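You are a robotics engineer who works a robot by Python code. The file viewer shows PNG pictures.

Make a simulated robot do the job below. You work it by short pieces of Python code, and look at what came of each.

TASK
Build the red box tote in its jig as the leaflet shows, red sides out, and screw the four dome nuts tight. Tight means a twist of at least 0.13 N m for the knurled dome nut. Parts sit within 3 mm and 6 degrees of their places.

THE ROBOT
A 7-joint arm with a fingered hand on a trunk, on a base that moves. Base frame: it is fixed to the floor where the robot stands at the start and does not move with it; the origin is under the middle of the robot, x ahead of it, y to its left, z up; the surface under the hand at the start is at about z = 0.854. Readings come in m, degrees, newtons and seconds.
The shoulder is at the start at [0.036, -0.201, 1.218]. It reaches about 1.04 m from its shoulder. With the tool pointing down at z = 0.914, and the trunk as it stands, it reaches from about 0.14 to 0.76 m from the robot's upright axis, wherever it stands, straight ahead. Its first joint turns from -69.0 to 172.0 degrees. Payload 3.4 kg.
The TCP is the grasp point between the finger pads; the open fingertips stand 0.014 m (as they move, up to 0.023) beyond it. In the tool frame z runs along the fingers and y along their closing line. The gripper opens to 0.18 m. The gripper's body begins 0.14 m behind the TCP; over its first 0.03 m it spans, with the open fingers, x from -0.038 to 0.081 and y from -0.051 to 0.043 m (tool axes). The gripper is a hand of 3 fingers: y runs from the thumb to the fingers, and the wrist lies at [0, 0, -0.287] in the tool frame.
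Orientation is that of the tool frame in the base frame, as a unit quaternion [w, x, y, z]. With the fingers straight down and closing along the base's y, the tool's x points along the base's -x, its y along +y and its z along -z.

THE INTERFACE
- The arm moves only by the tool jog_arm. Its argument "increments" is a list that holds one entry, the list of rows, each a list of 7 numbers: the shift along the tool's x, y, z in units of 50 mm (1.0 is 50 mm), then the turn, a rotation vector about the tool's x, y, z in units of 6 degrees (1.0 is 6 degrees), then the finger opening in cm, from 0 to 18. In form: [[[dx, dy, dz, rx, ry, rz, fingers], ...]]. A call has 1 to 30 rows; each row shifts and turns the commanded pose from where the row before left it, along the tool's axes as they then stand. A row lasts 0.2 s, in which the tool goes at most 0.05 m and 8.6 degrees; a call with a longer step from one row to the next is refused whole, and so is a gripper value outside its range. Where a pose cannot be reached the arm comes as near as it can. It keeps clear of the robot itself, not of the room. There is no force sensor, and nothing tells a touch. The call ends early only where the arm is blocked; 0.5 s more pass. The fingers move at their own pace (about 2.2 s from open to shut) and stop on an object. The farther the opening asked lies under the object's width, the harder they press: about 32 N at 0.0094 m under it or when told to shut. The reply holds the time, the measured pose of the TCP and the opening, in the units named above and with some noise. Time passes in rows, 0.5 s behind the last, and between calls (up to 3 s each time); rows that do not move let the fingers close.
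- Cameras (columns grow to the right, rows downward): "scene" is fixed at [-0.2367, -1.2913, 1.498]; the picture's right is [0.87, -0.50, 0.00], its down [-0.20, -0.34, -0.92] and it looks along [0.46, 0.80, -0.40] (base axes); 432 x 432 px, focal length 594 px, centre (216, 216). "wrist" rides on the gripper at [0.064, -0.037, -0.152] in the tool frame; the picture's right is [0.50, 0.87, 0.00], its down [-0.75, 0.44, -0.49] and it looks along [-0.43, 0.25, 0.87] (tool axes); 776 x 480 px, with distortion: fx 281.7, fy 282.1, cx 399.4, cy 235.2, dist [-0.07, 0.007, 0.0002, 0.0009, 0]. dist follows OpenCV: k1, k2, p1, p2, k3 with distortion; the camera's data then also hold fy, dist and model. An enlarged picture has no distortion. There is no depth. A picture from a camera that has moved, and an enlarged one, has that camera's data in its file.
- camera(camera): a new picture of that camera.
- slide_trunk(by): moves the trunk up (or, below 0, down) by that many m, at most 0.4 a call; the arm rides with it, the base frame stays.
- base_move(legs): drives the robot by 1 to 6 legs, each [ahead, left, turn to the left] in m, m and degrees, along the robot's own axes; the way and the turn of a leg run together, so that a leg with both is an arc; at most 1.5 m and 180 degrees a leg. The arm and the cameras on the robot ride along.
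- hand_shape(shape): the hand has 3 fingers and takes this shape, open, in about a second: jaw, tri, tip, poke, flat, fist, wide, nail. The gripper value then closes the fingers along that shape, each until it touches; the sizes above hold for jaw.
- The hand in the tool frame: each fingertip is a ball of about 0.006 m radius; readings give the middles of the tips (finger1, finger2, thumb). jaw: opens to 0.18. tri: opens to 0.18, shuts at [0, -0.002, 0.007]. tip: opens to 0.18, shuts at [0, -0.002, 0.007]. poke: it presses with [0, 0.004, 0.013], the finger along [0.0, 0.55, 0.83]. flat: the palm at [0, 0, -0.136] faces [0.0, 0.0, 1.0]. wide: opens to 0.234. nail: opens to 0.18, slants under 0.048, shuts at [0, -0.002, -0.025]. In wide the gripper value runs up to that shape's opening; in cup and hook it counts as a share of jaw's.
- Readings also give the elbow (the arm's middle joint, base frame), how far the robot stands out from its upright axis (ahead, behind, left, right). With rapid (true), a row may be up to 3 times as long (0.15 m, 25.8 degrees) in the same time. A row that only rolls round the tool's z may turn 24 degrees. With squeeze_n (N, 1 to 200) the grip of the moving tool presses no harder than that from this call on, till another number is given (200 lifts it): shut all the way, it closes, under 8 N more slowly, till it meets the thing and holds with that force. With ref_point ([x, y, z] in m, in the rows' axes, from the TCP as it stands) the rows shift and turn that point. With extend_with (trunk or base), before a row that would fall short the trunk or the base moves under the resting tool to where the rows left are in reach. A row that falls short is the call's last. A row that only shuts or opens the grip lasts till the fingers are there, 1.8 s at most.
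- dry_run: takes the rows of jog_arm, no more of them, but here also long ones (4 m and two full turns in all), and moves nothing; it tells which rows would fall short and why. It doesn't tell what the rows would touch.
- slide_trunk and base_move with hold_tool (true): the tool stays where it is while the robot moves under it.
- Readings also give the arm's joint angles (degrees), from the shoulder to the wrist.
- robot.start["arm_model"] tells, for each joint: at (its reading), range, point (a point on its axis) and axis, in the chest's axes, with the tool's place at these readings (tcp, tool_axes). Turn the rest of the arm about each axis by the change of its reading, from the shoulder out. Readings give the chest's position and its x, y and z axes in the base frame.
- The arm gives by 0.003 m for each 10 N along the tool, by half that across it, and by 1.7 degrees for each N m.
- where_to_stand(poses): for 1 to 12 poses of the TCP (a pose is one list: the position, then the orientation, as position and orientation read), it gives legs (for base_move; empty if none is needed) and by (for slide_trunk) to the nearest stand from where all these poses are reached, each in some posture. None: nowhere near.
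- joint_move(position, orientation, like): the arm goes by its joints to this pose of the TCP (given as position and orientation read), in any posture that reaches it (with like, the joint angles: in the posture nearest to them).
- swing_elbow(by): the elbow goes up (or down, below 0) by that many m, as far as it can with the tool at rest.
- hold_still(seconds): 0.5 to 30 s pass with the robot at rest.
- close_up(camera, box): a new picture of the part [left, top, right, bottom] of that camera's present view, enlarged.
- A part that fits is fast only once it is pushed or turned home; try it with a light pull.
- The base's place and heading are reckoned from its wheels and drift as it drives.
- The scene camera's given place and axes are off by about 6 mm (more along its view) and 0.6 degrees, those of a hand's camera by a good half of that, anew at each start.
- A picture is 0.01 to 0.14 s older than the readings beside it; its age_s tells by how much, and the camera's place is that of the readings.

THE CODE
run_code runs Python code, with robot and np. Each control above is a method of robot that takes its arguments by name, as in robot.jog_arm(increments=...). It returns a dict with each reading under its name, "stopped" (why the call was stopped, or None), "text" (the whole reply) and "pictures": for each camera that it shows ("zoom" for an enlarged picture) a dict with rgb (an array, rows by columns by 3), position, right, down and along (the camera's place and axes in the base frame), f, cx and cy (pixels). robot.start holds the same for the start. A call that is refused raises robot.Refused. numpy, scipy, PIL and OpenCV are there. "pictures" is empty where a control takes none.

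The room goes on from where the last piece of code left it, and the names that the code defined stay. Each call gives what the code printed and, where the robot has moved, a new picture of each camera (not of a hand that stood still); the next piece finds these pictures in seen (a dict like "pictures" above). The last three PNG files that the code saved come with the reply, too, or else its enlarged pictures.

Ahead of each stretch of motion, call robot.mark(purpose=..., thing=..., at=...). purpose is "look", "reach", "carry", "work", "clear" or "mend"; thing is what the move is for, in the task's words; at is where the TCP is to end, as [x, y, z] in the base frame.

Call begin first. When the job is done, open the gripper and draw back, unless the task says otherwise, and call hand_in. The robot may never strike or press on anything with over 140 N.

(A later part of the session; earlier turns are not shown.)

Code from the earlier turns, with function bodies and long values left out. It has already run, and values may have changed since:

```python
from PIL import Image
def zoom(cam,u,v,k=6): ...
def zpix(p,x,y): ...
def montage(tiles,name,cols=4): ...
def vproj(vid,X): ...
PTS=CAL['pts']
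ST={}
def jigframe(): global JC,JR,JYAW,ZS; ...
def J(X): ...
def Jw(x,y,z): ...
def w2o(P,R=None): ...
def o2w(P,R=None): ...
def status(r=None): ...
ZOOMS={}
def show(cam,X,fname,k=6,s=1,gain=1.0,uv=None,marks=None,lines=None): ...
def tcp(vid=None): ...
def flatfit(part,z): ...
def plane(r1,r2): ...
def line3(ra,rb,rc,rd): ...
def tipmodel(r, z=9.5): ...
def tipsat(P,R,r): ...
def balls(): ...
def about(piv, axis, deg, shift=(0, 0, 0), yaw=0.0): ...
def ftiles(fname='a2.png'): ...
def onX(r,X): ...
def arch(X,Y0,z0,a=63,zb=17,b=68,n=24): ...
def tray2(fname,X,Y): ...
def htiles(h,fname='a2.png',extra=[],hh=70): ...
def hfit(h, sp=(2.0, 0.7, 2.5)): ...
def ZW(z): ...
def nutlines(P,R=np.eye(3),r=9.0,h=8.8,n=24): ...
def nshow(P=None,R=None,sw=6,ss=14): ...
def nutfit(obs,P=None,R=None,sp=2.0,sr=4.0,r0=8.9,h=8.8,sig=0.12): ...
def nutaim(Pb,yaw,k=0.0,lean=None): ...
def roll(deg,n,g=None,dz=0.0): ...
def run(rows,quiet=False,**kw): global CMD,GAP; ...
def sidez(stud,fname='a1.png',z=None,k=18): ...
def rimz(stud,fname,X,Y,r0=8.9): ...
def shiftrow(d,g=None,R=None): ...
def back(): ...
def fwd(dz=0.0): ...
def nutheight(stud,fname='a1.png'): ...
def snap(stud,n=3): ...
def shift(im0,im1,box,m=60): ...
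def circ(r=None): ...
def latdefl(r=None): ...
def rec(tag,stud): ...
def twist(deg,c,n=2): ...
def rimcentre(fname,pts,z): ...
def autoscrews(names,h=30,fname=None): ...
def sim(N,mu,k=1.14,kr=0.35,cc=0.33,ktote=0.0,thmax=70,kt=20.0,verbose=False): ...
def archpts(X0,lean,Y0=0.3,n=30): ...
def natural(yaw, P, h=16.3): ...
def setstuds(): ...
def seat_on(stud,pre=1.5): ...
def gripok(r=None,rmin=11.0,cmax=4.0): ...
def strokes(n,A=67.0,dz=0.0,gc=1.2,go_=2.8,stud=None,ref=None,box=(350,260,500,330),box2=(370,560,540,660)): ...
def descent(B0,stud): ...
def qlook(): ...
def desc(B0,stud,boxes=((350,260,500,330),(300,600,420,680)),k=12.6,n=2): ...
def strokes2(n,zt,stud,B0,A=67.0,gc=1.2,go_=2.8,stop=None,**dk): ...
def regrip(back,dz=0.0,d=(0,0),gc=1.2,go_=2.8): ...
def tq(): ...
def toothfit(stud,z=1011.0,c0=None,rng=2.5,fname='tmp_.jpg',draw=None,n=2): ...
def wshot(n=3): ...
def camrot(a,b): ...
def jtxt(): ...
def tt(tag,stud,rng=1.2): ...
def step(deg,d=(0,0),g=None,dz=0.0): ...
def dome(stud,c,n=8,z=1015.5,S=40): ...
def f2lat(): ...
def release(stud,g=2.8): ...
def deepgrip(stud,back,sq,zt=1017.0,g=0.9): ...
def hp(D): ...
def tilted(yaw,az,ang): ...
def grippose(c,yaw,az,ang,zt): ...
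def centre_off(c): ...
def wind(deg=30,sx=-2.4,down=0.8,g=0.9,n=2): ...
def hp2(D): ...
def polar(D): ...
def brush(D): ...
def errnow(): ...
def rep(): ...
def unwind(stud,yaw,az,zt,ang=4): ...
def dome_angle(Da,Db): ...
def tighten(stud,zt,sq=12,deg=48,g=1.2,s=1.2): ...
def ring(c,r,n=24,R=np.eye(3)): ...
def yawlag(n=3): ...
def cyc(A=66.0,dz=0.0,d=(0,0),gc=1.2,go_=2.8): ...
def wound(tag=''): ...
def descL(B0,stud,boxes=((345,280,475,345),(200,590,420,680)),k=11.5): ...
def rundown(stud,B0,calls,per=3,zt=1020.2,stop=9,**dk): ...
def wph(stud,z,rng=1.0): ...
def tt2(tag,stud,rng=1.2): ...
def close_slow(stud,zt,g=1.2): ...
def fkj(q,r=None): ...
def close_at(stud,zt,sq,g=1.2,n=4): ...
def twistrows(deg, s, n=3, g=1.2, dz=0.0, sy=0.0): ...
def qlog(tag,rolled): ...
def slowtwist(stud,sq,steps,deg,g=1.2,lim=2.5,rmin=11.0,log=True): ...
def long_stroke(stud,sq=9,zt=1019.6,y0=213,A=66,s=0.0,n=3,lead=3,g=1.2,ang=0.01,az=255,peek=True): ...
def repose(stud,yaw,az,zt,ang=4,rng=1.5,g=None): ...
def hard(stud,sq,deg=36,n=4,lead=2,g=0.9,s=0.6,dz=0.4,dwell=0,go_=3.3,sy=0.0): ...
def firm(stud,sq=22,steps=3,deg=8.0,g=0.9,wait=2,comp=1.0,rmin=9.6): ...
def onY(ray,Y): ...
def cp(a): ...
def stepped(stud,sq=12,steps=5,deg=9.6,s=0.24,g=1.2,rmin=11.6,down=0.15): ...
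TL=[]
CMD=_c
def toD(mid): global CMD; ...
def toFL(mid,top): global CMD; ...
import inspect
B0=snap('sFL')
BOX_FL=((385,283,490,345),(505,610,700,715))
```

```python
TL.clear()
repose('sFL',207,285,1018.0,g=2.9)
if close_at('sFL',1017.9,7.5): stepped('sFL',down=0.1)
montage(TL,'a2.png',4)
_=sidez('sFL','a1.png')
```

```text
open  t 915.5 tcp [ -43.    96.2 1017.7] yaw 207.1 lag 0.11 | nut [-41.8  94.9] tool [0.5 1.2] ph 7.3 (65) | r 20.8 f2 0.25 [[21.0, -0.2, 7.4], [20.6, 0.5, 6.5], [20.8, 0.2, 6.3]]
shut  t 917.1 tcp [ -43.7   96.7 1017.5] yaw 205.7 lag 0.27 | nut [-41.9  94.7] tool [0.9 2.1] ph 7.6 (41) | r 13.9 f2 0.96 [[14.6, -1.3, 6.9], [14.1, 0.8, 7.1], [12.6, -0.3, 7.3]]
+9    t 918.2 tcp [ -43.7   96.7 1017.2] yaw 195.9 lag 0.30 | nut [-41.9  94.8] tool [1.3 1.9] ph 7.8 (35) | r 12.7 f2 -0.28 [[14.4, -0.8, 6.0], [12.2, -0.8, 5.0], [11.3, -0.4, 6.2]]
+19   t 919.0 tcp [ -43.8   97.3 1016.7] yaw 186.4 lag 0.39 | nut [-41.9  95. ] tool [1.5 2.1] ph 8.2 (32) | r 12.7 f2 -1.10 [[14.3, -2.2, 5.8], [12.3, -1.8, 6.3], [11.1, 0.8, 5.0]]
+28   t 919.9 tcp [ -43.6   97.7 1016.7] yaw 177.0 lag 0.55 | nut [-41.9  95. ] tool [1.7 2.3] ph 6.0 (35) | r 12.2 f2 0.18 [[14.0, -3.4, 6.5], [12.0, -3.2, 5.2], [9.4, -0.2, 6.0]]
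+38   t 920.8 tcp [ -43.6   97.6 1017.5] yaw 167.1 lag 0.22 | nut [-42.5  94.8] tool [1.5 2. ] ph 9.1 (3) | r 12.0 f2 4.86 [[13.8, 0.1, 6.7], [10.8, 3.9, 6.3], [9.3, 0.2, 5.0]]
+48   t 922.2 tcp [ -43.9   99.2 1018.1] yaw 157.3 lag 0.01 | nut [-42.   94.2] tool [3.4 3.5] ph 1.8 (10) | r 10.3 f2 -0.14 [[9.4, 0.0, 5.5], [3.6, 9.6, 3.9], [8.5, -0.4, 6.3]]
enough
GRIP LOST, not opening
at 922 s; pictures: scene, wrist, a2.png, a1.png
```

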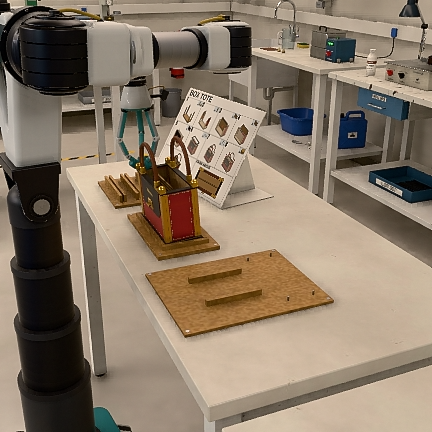

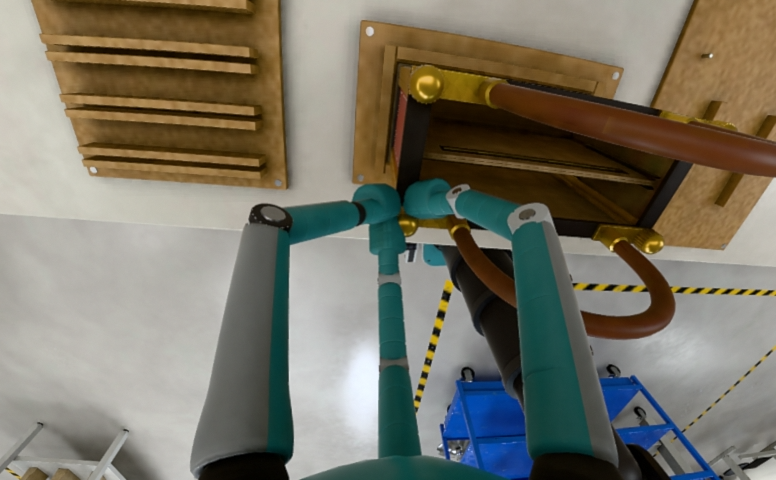

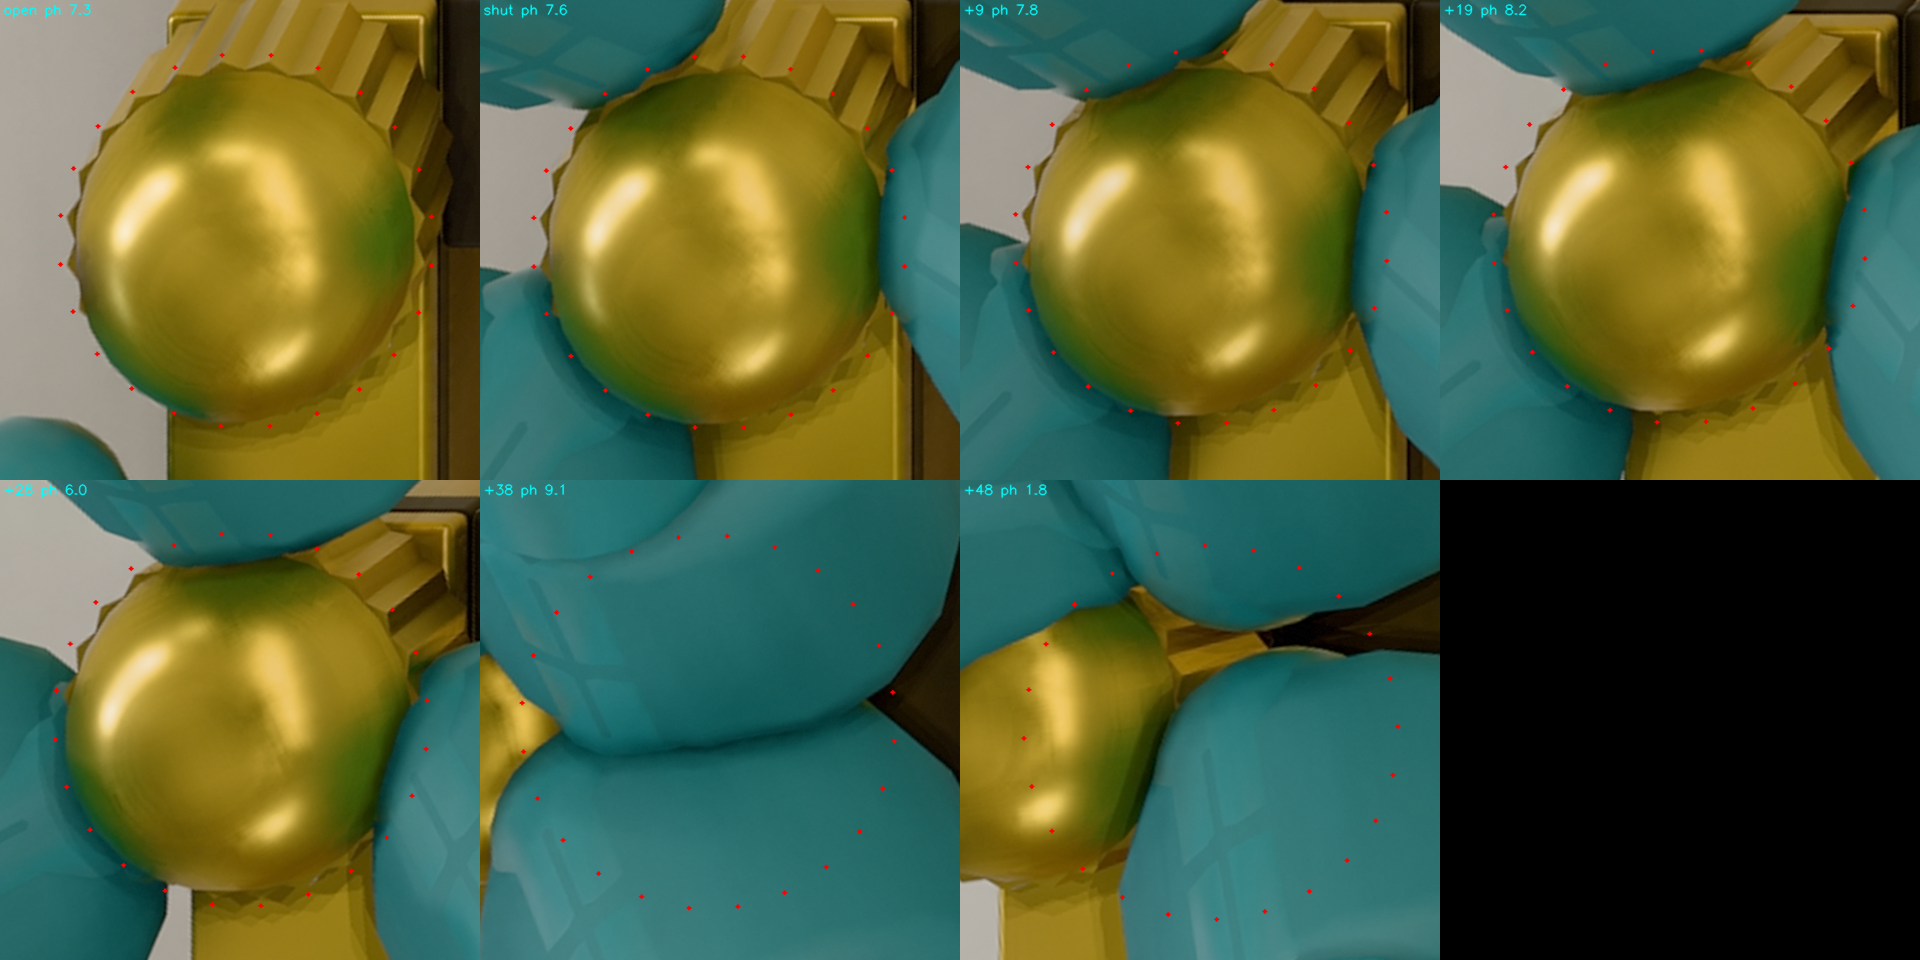

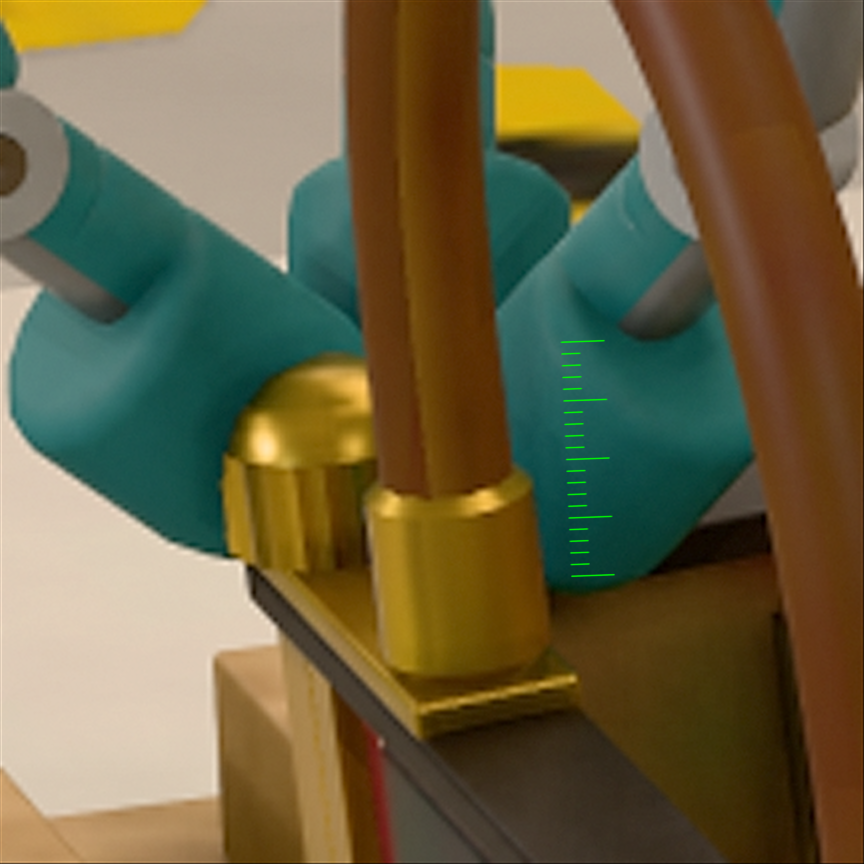

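```python
p=zoom('wrist',402,215,5);Image.fromarray(p['rgb']).save('a2.png')
_=show('scene',Jw(0,0,930),'a1.png',k=4,s=2,gain=1.3)
_=show('scene',PTS['sFL'],'a3.png',k=8,s=2,gain=1.3)
status();print(latdefl(),circ())
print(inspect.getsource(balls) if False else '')
```

```text
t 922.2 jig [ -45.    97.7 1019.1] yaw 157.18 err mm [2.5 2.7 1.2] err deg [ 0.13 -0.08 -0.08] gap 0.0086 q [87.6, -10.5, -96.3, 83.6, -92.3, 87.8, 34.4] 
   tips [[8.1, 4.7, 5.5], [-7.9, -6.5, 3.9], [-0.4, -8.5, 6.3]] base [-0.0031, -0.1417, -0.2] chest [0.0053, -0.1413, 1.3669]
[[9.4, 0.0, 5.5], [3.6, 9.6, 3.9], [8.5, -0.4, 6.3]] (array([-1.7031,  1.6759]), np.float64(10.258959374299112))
at 922 s; pictures: a2.png, a1.png, a3.png
```

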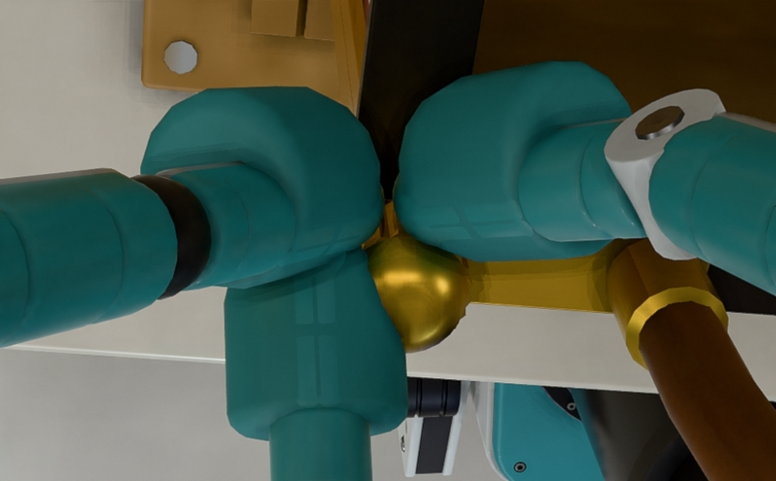

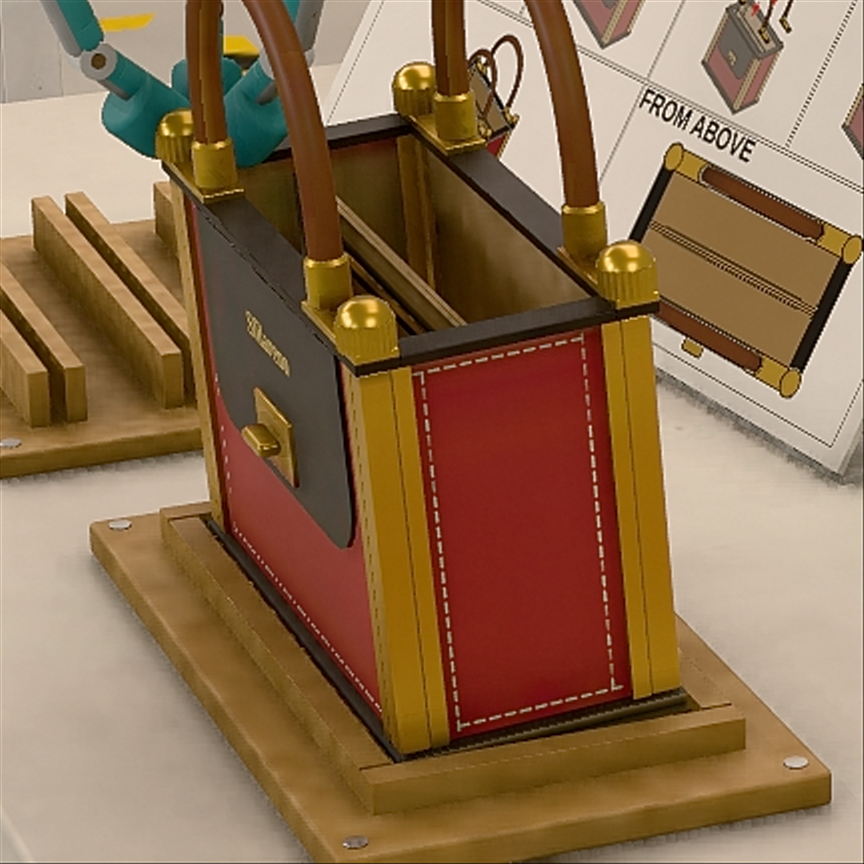

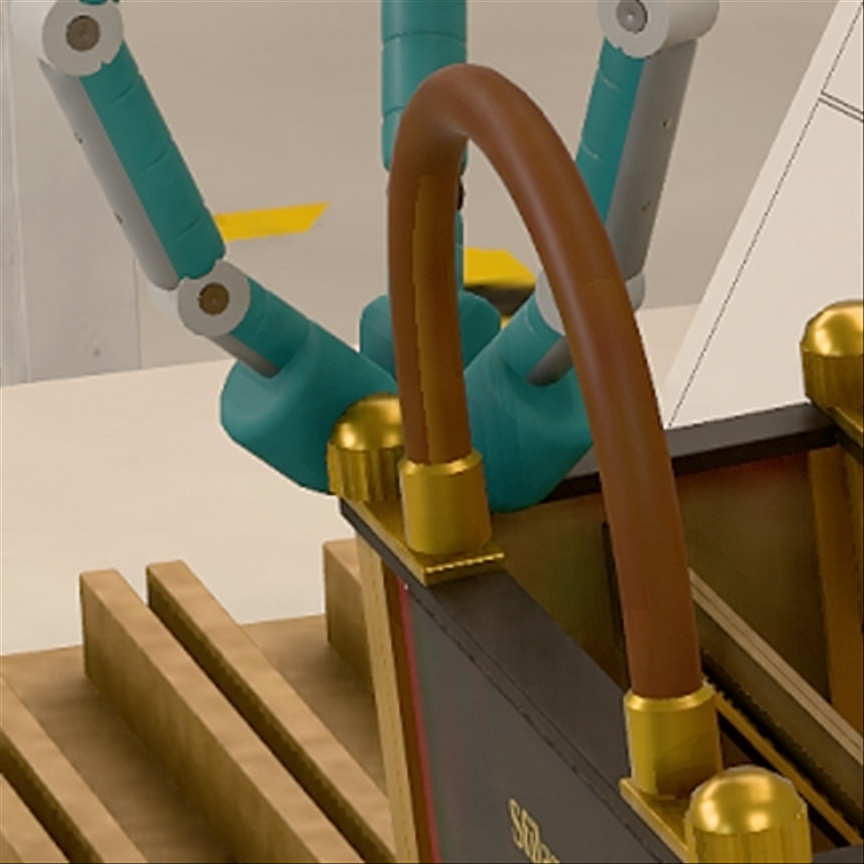

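```python
B1=snap('sFL',2)
sh=shift(B0,B1,BOX_FL[1],m=150);print('foot shift px',sh)
p,s=ZOOMS['tmp_.jpg']
def px(X): return np.array(zpix(p,*vproj(p['vid'],X)))*2
X0=Jw(-48,52,1002)
Jm=np.array([px(X0+JR@d/1000)-px(X0) for d in np.eye(3)]).T;print(Jm.round(2))
print('dX,dY if dz=0',np.linalg.solve(Jm[:,:2],sh[0]))
print('dX,dz if dY=0',np.linalg.solve(Jm[:,[0,2]],sh[0]))
qlook()
c,ph,sc=toothfit('sFL',z=1011,c0=np.array([-51.5,93.5]),rng=3.0,fname='a2.png');print(c,ph,sc)
print(J(tcp()[0]))
```

```text
foot shift px (array([-118.1737,   27.3764]), 0.8759164810180664)
[[ 12.06  -3.59  -0.54]
 [ -1.54  -3.75 -11.87]]
dX,dY if dz=0 [-10.6726  -2.9315]
dX,dz if dY=0 [-9.8459 -1.0326]
[-52.095   95.2905] 14.677559044606575 28.50910012577573
[ -43.8845   99.2283 1018.0564]
at 922 s; pictures: a2.png
```

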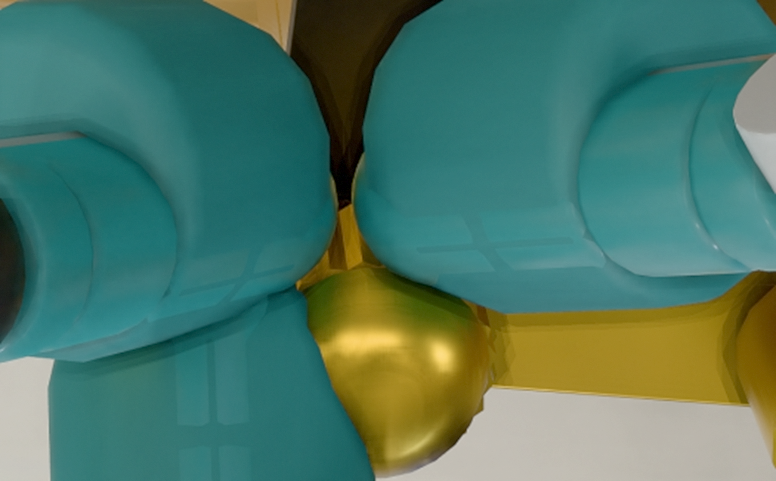

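```python
Pw,Rw=o2w(*CMD)
robot.mark(purpose="mend",thing="box tote",at=w2o(Pw+JR@np.array([9.6,1.0,0.3])/1000).tolist() if not isinstance(w2o(Pw),tuple) else [float(v) for v in CMD[0]])
rows=[]
for f in (0.15,0.25,0.25,0.2,0.15): rows+=step(0,(9.6*f,1.0*f),g=1.2,dz=0.3*f)
run(rows);print(latdefl())
B1=snap('sFL',2);sh=shift(B0,B1,BOX_FL[1],m=150);print('foot shift px',sh,np.linalg.solve(Jm[:,:2],sh[0]))
qlook();print(J(tcp()[0]))
p=zoom('wrist',402,215,5);Image.fromarray(p['rgb']).save('a2.png')
_=show('scene',Jw(0,0,930),'a1.png',k=4,s=2,gain=1.3)
_=sidez('sFL','a3.png')
```

```text
t 923.9 jig [ -37.   103.2 1020.9] yaw 156.92 err mm [0.9 7.3 2.7] err deg [ 0.3   0.35 -0.34] gap 0.0118 q [87.6, -10.4, -96.0, 82.3, -92.1, 87.7, 33.1] 
   tips [[10.6, 6.2, 7.3], [-16.5, 2.3, 7.5], [-0.8, -12.8, 7.6]] base [-0.0032, -0.1416, -0.2] chest [0.0046, -0.1376, 1.366]
[[12.3, 0.1, 7.3], [15.4, 6.3, 7.5], [12.8, -0.8, 7.6]]
foot shift px (array([-126.431 ,   27.3151]), 0.8293861746788025) [-11.2786  -2.6669]
[ -35.8896  105.5713 1020.7297]
at 925 s; pictures: scene, wrist, a2.png, a1.png, a3.png
```

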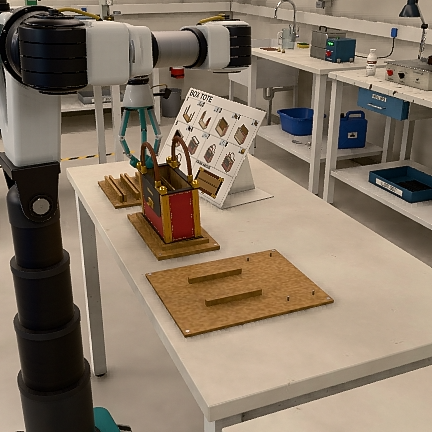

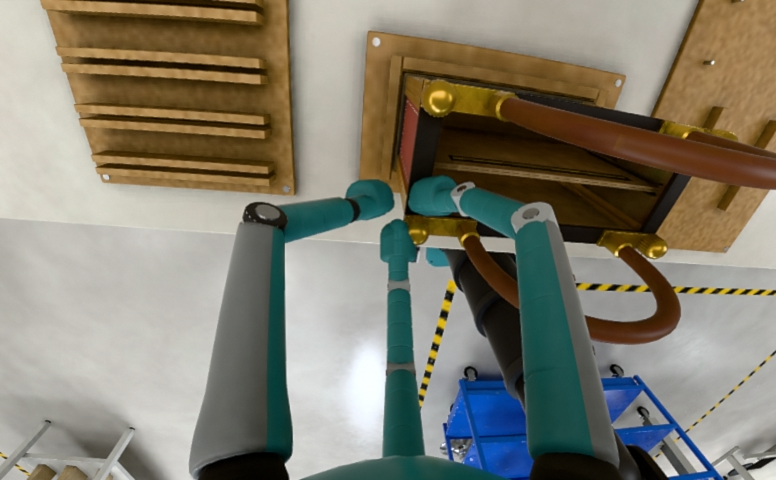

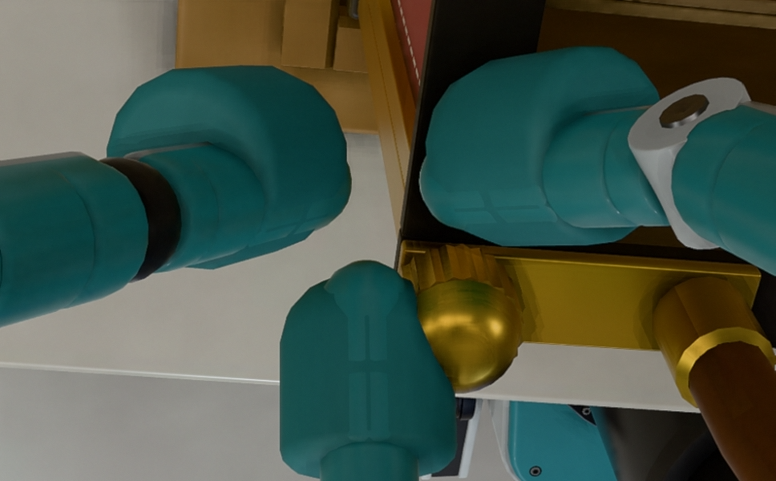

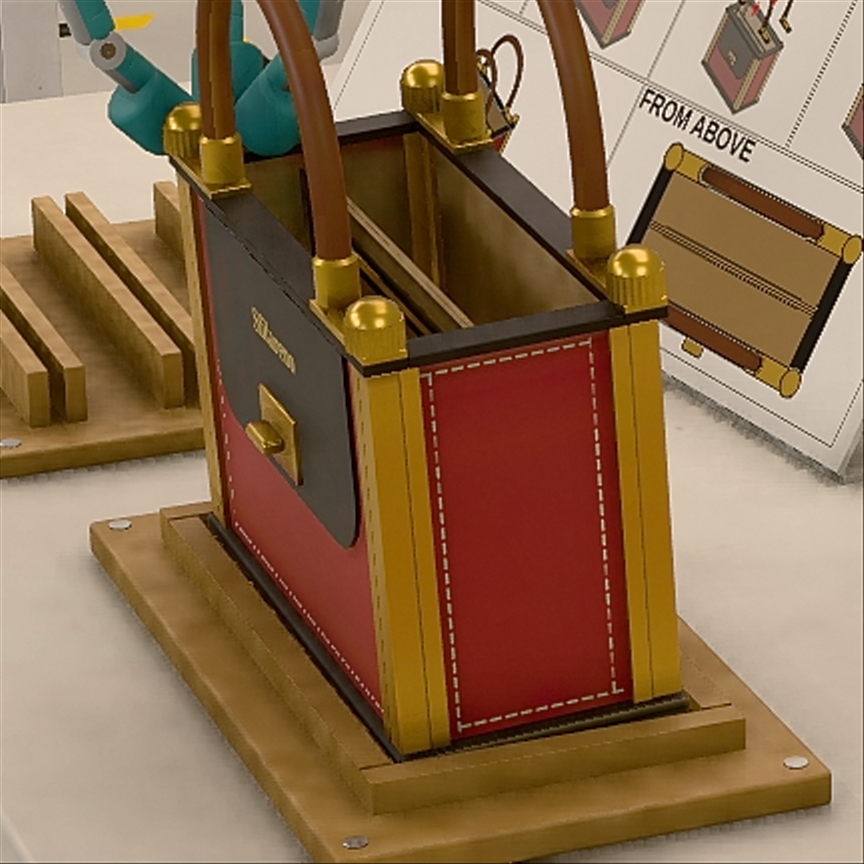

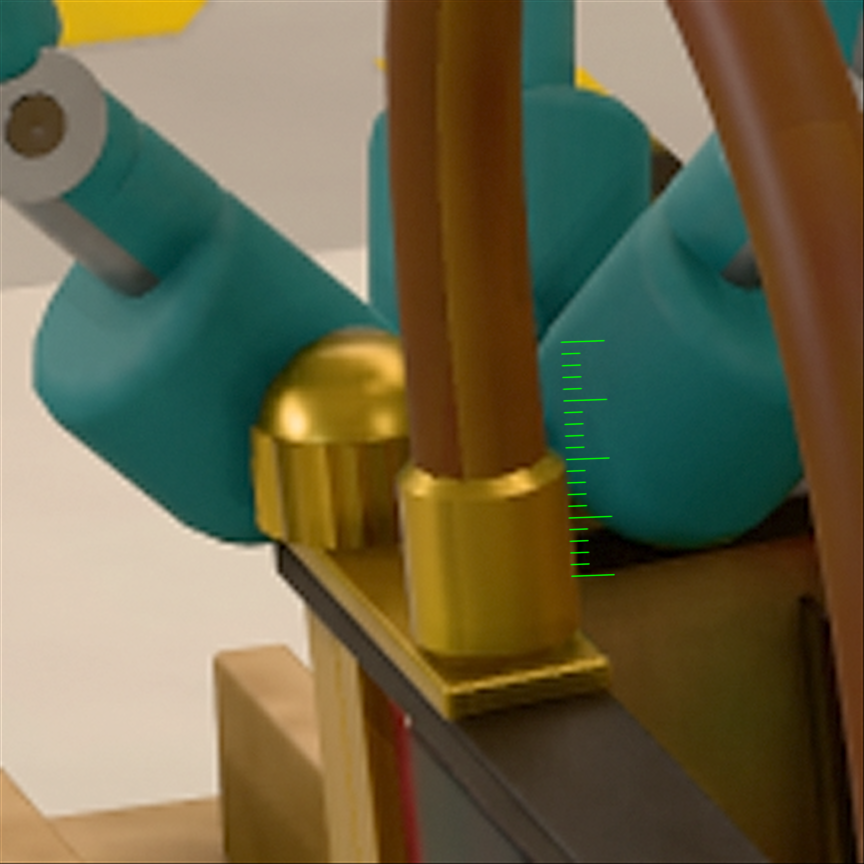

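```python
qlook();print(J(tcp()[0]), J(o2w(*CMD)[0]))
r=robot.camera(camera='wrist');print({k:r[k] for k in r if k not in ('pictures','text')})
p=zoom('wrist',402,215,5);Image.fromarray(p['rgb']).save('a2.png')
_=show('scene',Jw(0,0,900),'a1.png',k=5,s=2,gain=1.3)
_=sidez('sFL','a3.png')
```

```text
[ -35.8443  105.5573 1020.7649] [ -37.8558   95.9573 1018.1964]
{'stopped': None, 'taken': ''}
at 925 s; pictures: a2.png, a1.png, a3.png
```

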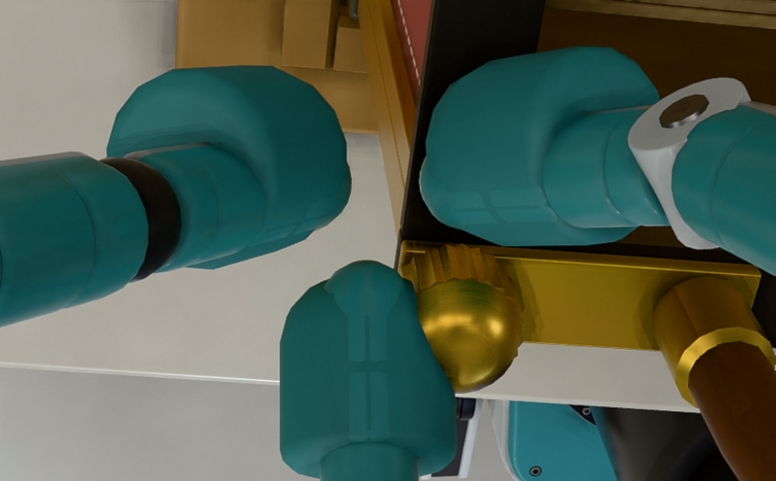

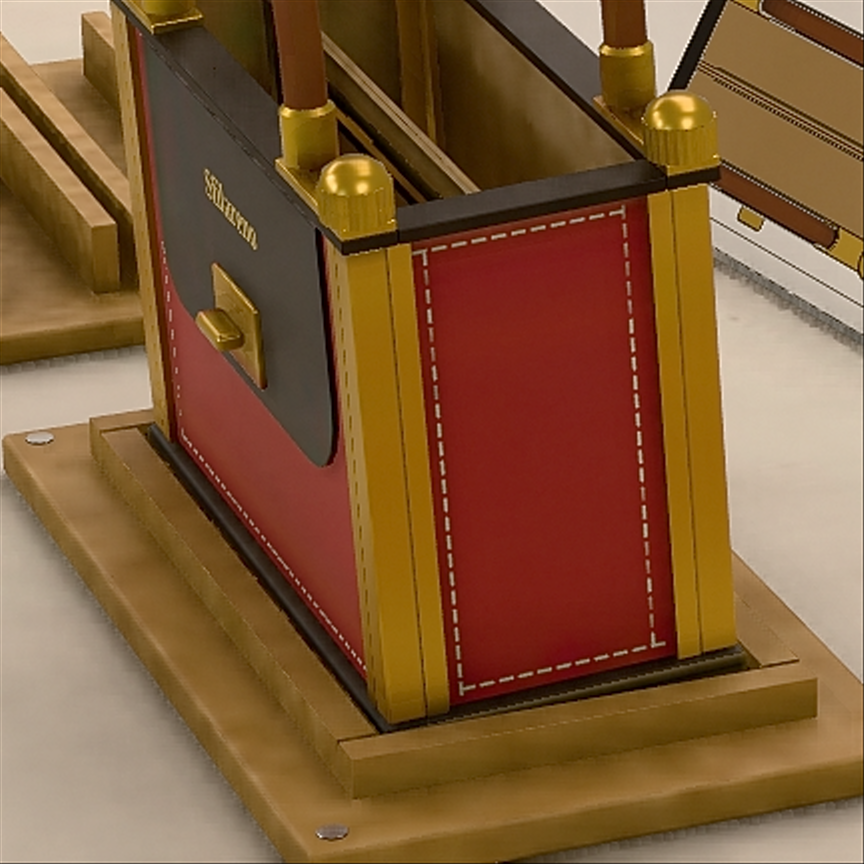

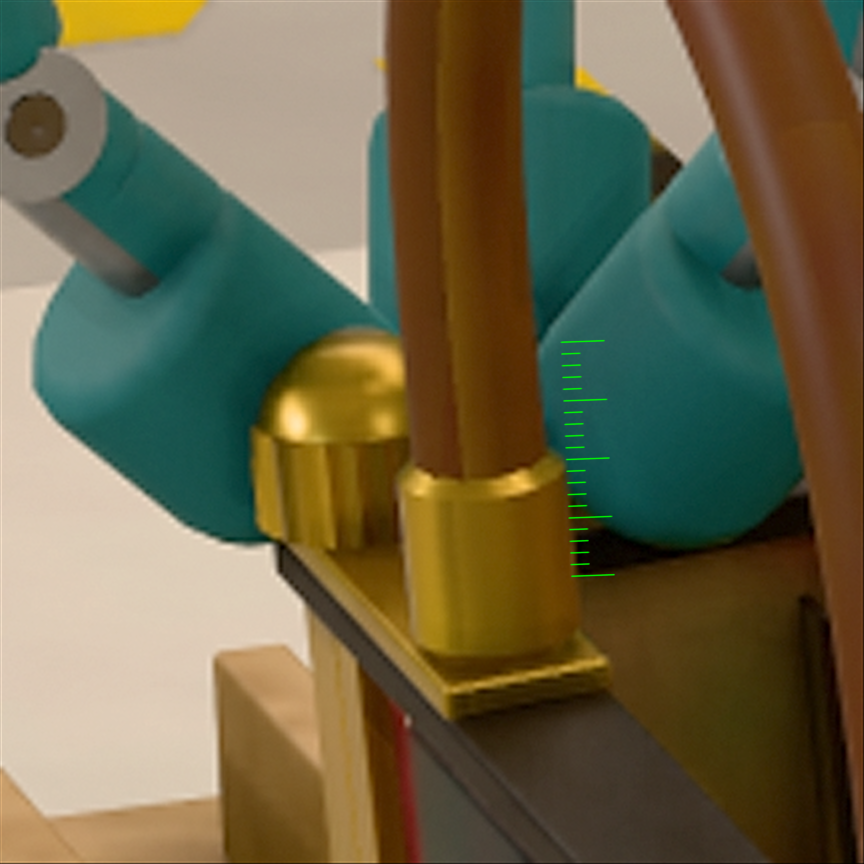

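```python
Pw,Rw=o2w(*CMD)
robot.mark(purpose="mend",thing="box tote",at=w2o(Pw+JR@np.array([3,17,6])/1000).tolist())
rows=[]
for f in (0.2,0.2,0.15,0.15,0.15,0.15): rows+=step(0,(3*f,17*f),g=1.2,dz=6*f)
run(rows);print(latdefl())
qlook();print(J(tcp()[0]), J(o2w(*CMD)[0]))
B1=snap('sFL',2);sh=shift(B0,B1,BOX_FL[1],m=150);print('foot shift px',sh,np.linalg.solve(Jm[:,:2],sh[0]))
p=zoom('wrist',402,215,5);Image.fromarray(p['rgb']).save('a2.png')
_=show('scene',Jw(0,0,930),'a1.png',k=4,s=2,gain=1.3)
_=sidez('sFL','a3.png')
```

```text
t 926.4 jig [ -31.4  116.9 1023.9] yaw 157.3 err mm [ 3.4  3.9 -0.3] err deg [-0.   -0.18  0.03] gap 0.0109 q [87.9, -12.5, -95.8, 78.8, -91.8, 88.3, 31.5] 
   tips [[10.6, 6.2, 7.3], [-7.6, 15.2, 7.6], [-0.8, -12.8, 7.6]] base [-0.0031, -0.1418, -0.2] chest [0.0056, -0.1401, 1.3669]
[[12.3, 0.1, 7.3], [14.2, -9.4, 7.6], [12.8, -0.8, 7.6]]
[ -30.6722  117.1338 1023.5181] [ -34.8558  112.9573 1024.1964]
foot shift px (array([-27.8834, -16.6124]), 0.9383049607276917) [-0.8845  4.7943]
at 926 s; pictures: scene, wrist, a2.png, a1.png, a3.png
```

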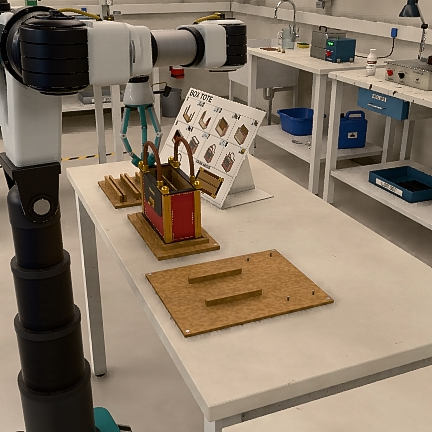

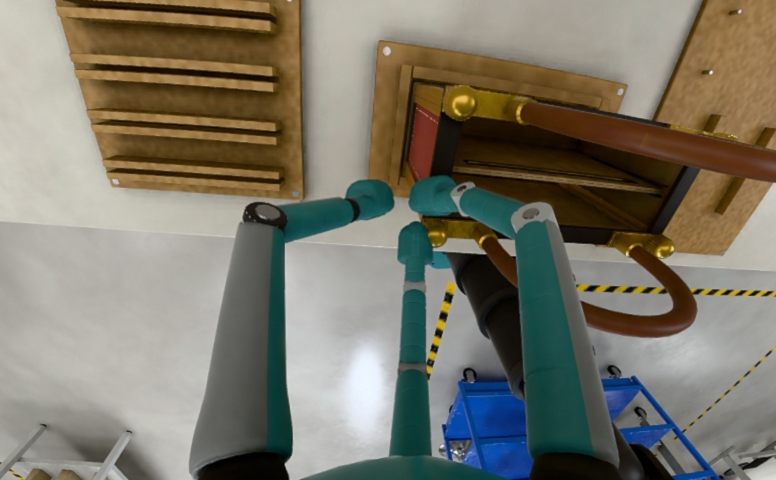

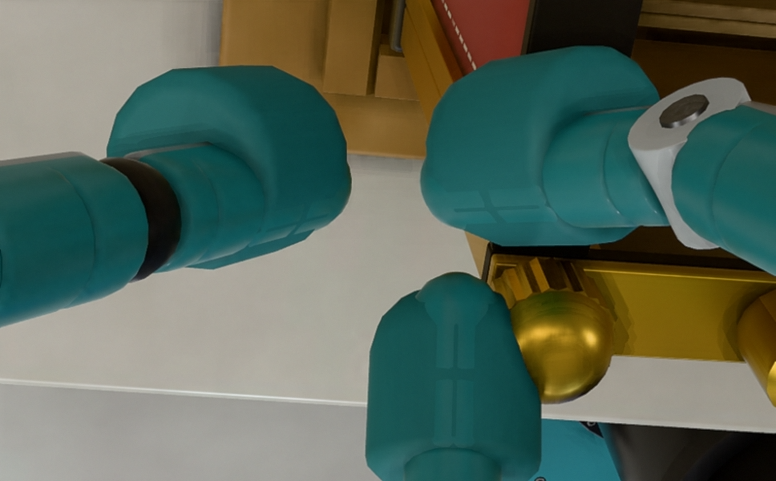

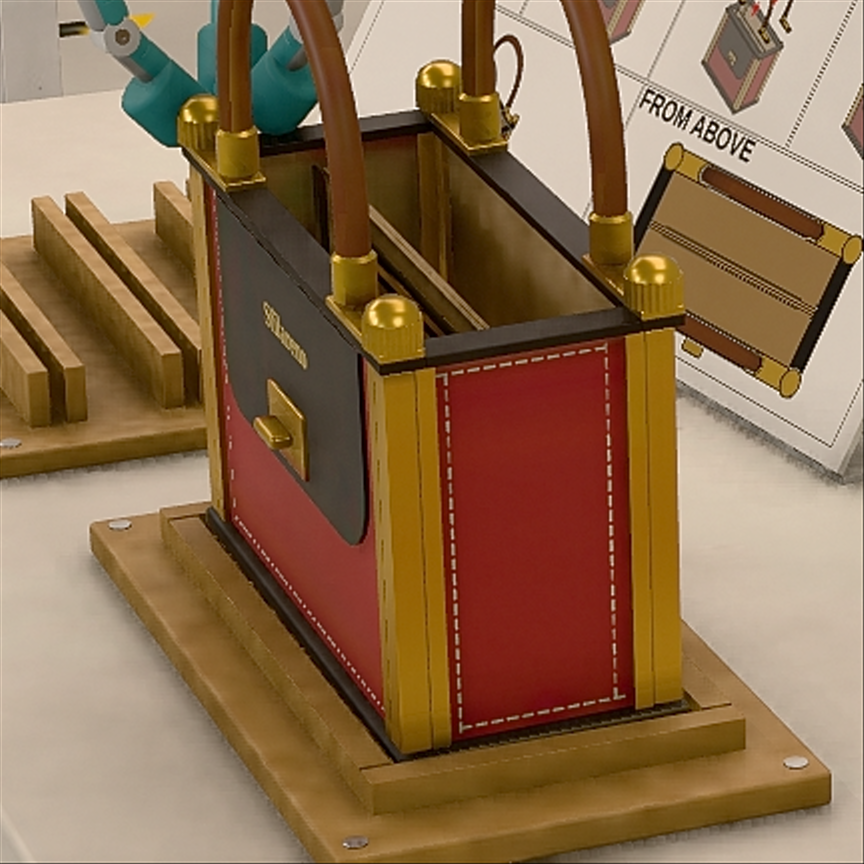

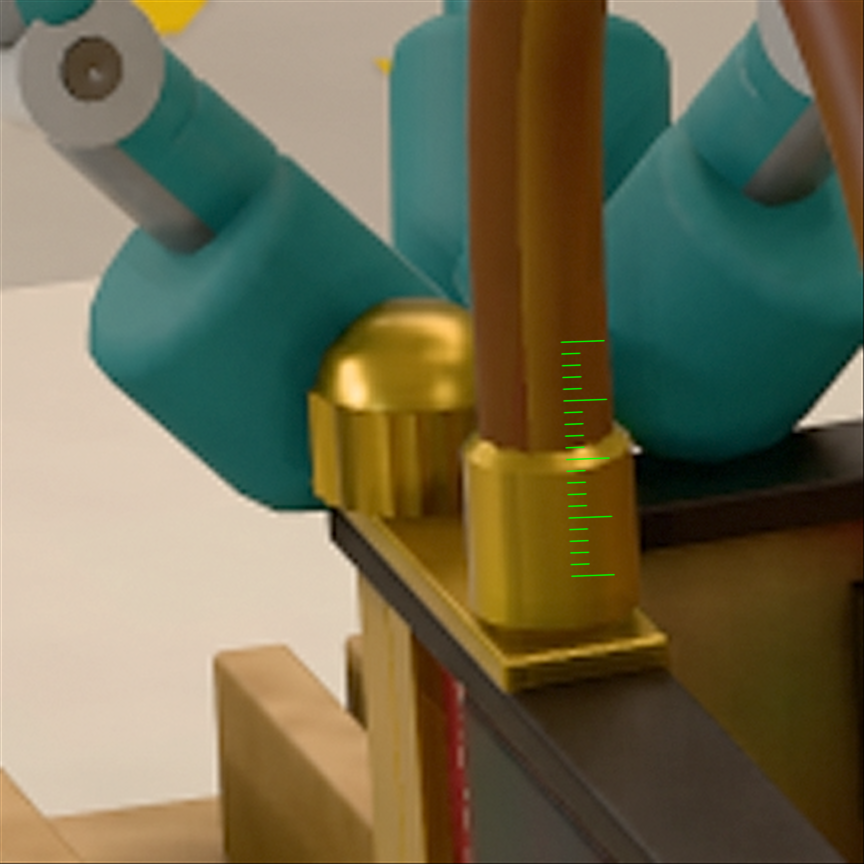

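```python
ST['last']=robot.hold_still(seconds=0.5);status();print(latdefl())
qlook();print(J(tcp()[0]), J(o2w(*CMD)[0]))
B1=snap('sFL',2);sh=shift(B0,B1,BOX_FL[1],m=150);print('foot shift px',sh,np.linalg.solve(Jm[:,:2],sh[0]))
c,ph,sc=toothfit('sFL',z=1012,c0=np.array([-44,95.5]),rng=3.0,fname='a2.png');print(c,ph,sc)
_=show('scene',Jw(0,0,930),'a1.png',k=4,s=2,gain=1.3,marks=[Jw(x,y,1018.5) for x,y in ((-42,95),(40.1,95),(-41.8,-95.3),(40.4,-95.9))])
_=sidez('sFL','a3.png')
```

```text
t 926.9 jig [ -31.1  116.4 1024.5] yaw 157.3 err mm [3.7 3.4 0.3] err deg [-0.12 -0.16  0.03] gap 0.0121 q [87.9, -12.6, -95.8, 78.7, -91.8, 88.3, 31.4] 
   tips [[10.6, 6.2, 7.3], [-8.7, 12.2, 7.3], [-0.8, -12.8, 7.6]] base [-0.0031, -0.1417, -0.2] chest [0.0068, -0.1404, 1.3646]
[[12.3, 0.1, 7.3], [13.6, -6.2, 7.3], [12.8, -0.8, 7.6]]
[ -30.7237  116.2299 1023.5479] [ -34.8558  112.9573 1024.1964]
foot shift px (array([1.1635, 1.6644]), 0.9717215299606323) [-0.0319 -0.431 ]
[-41.8926  95.3343] 0.16484522440443178 42.42001874306713
at 927 s; pictures: scene, wrist, a2.png, a1.png, a3.png
```

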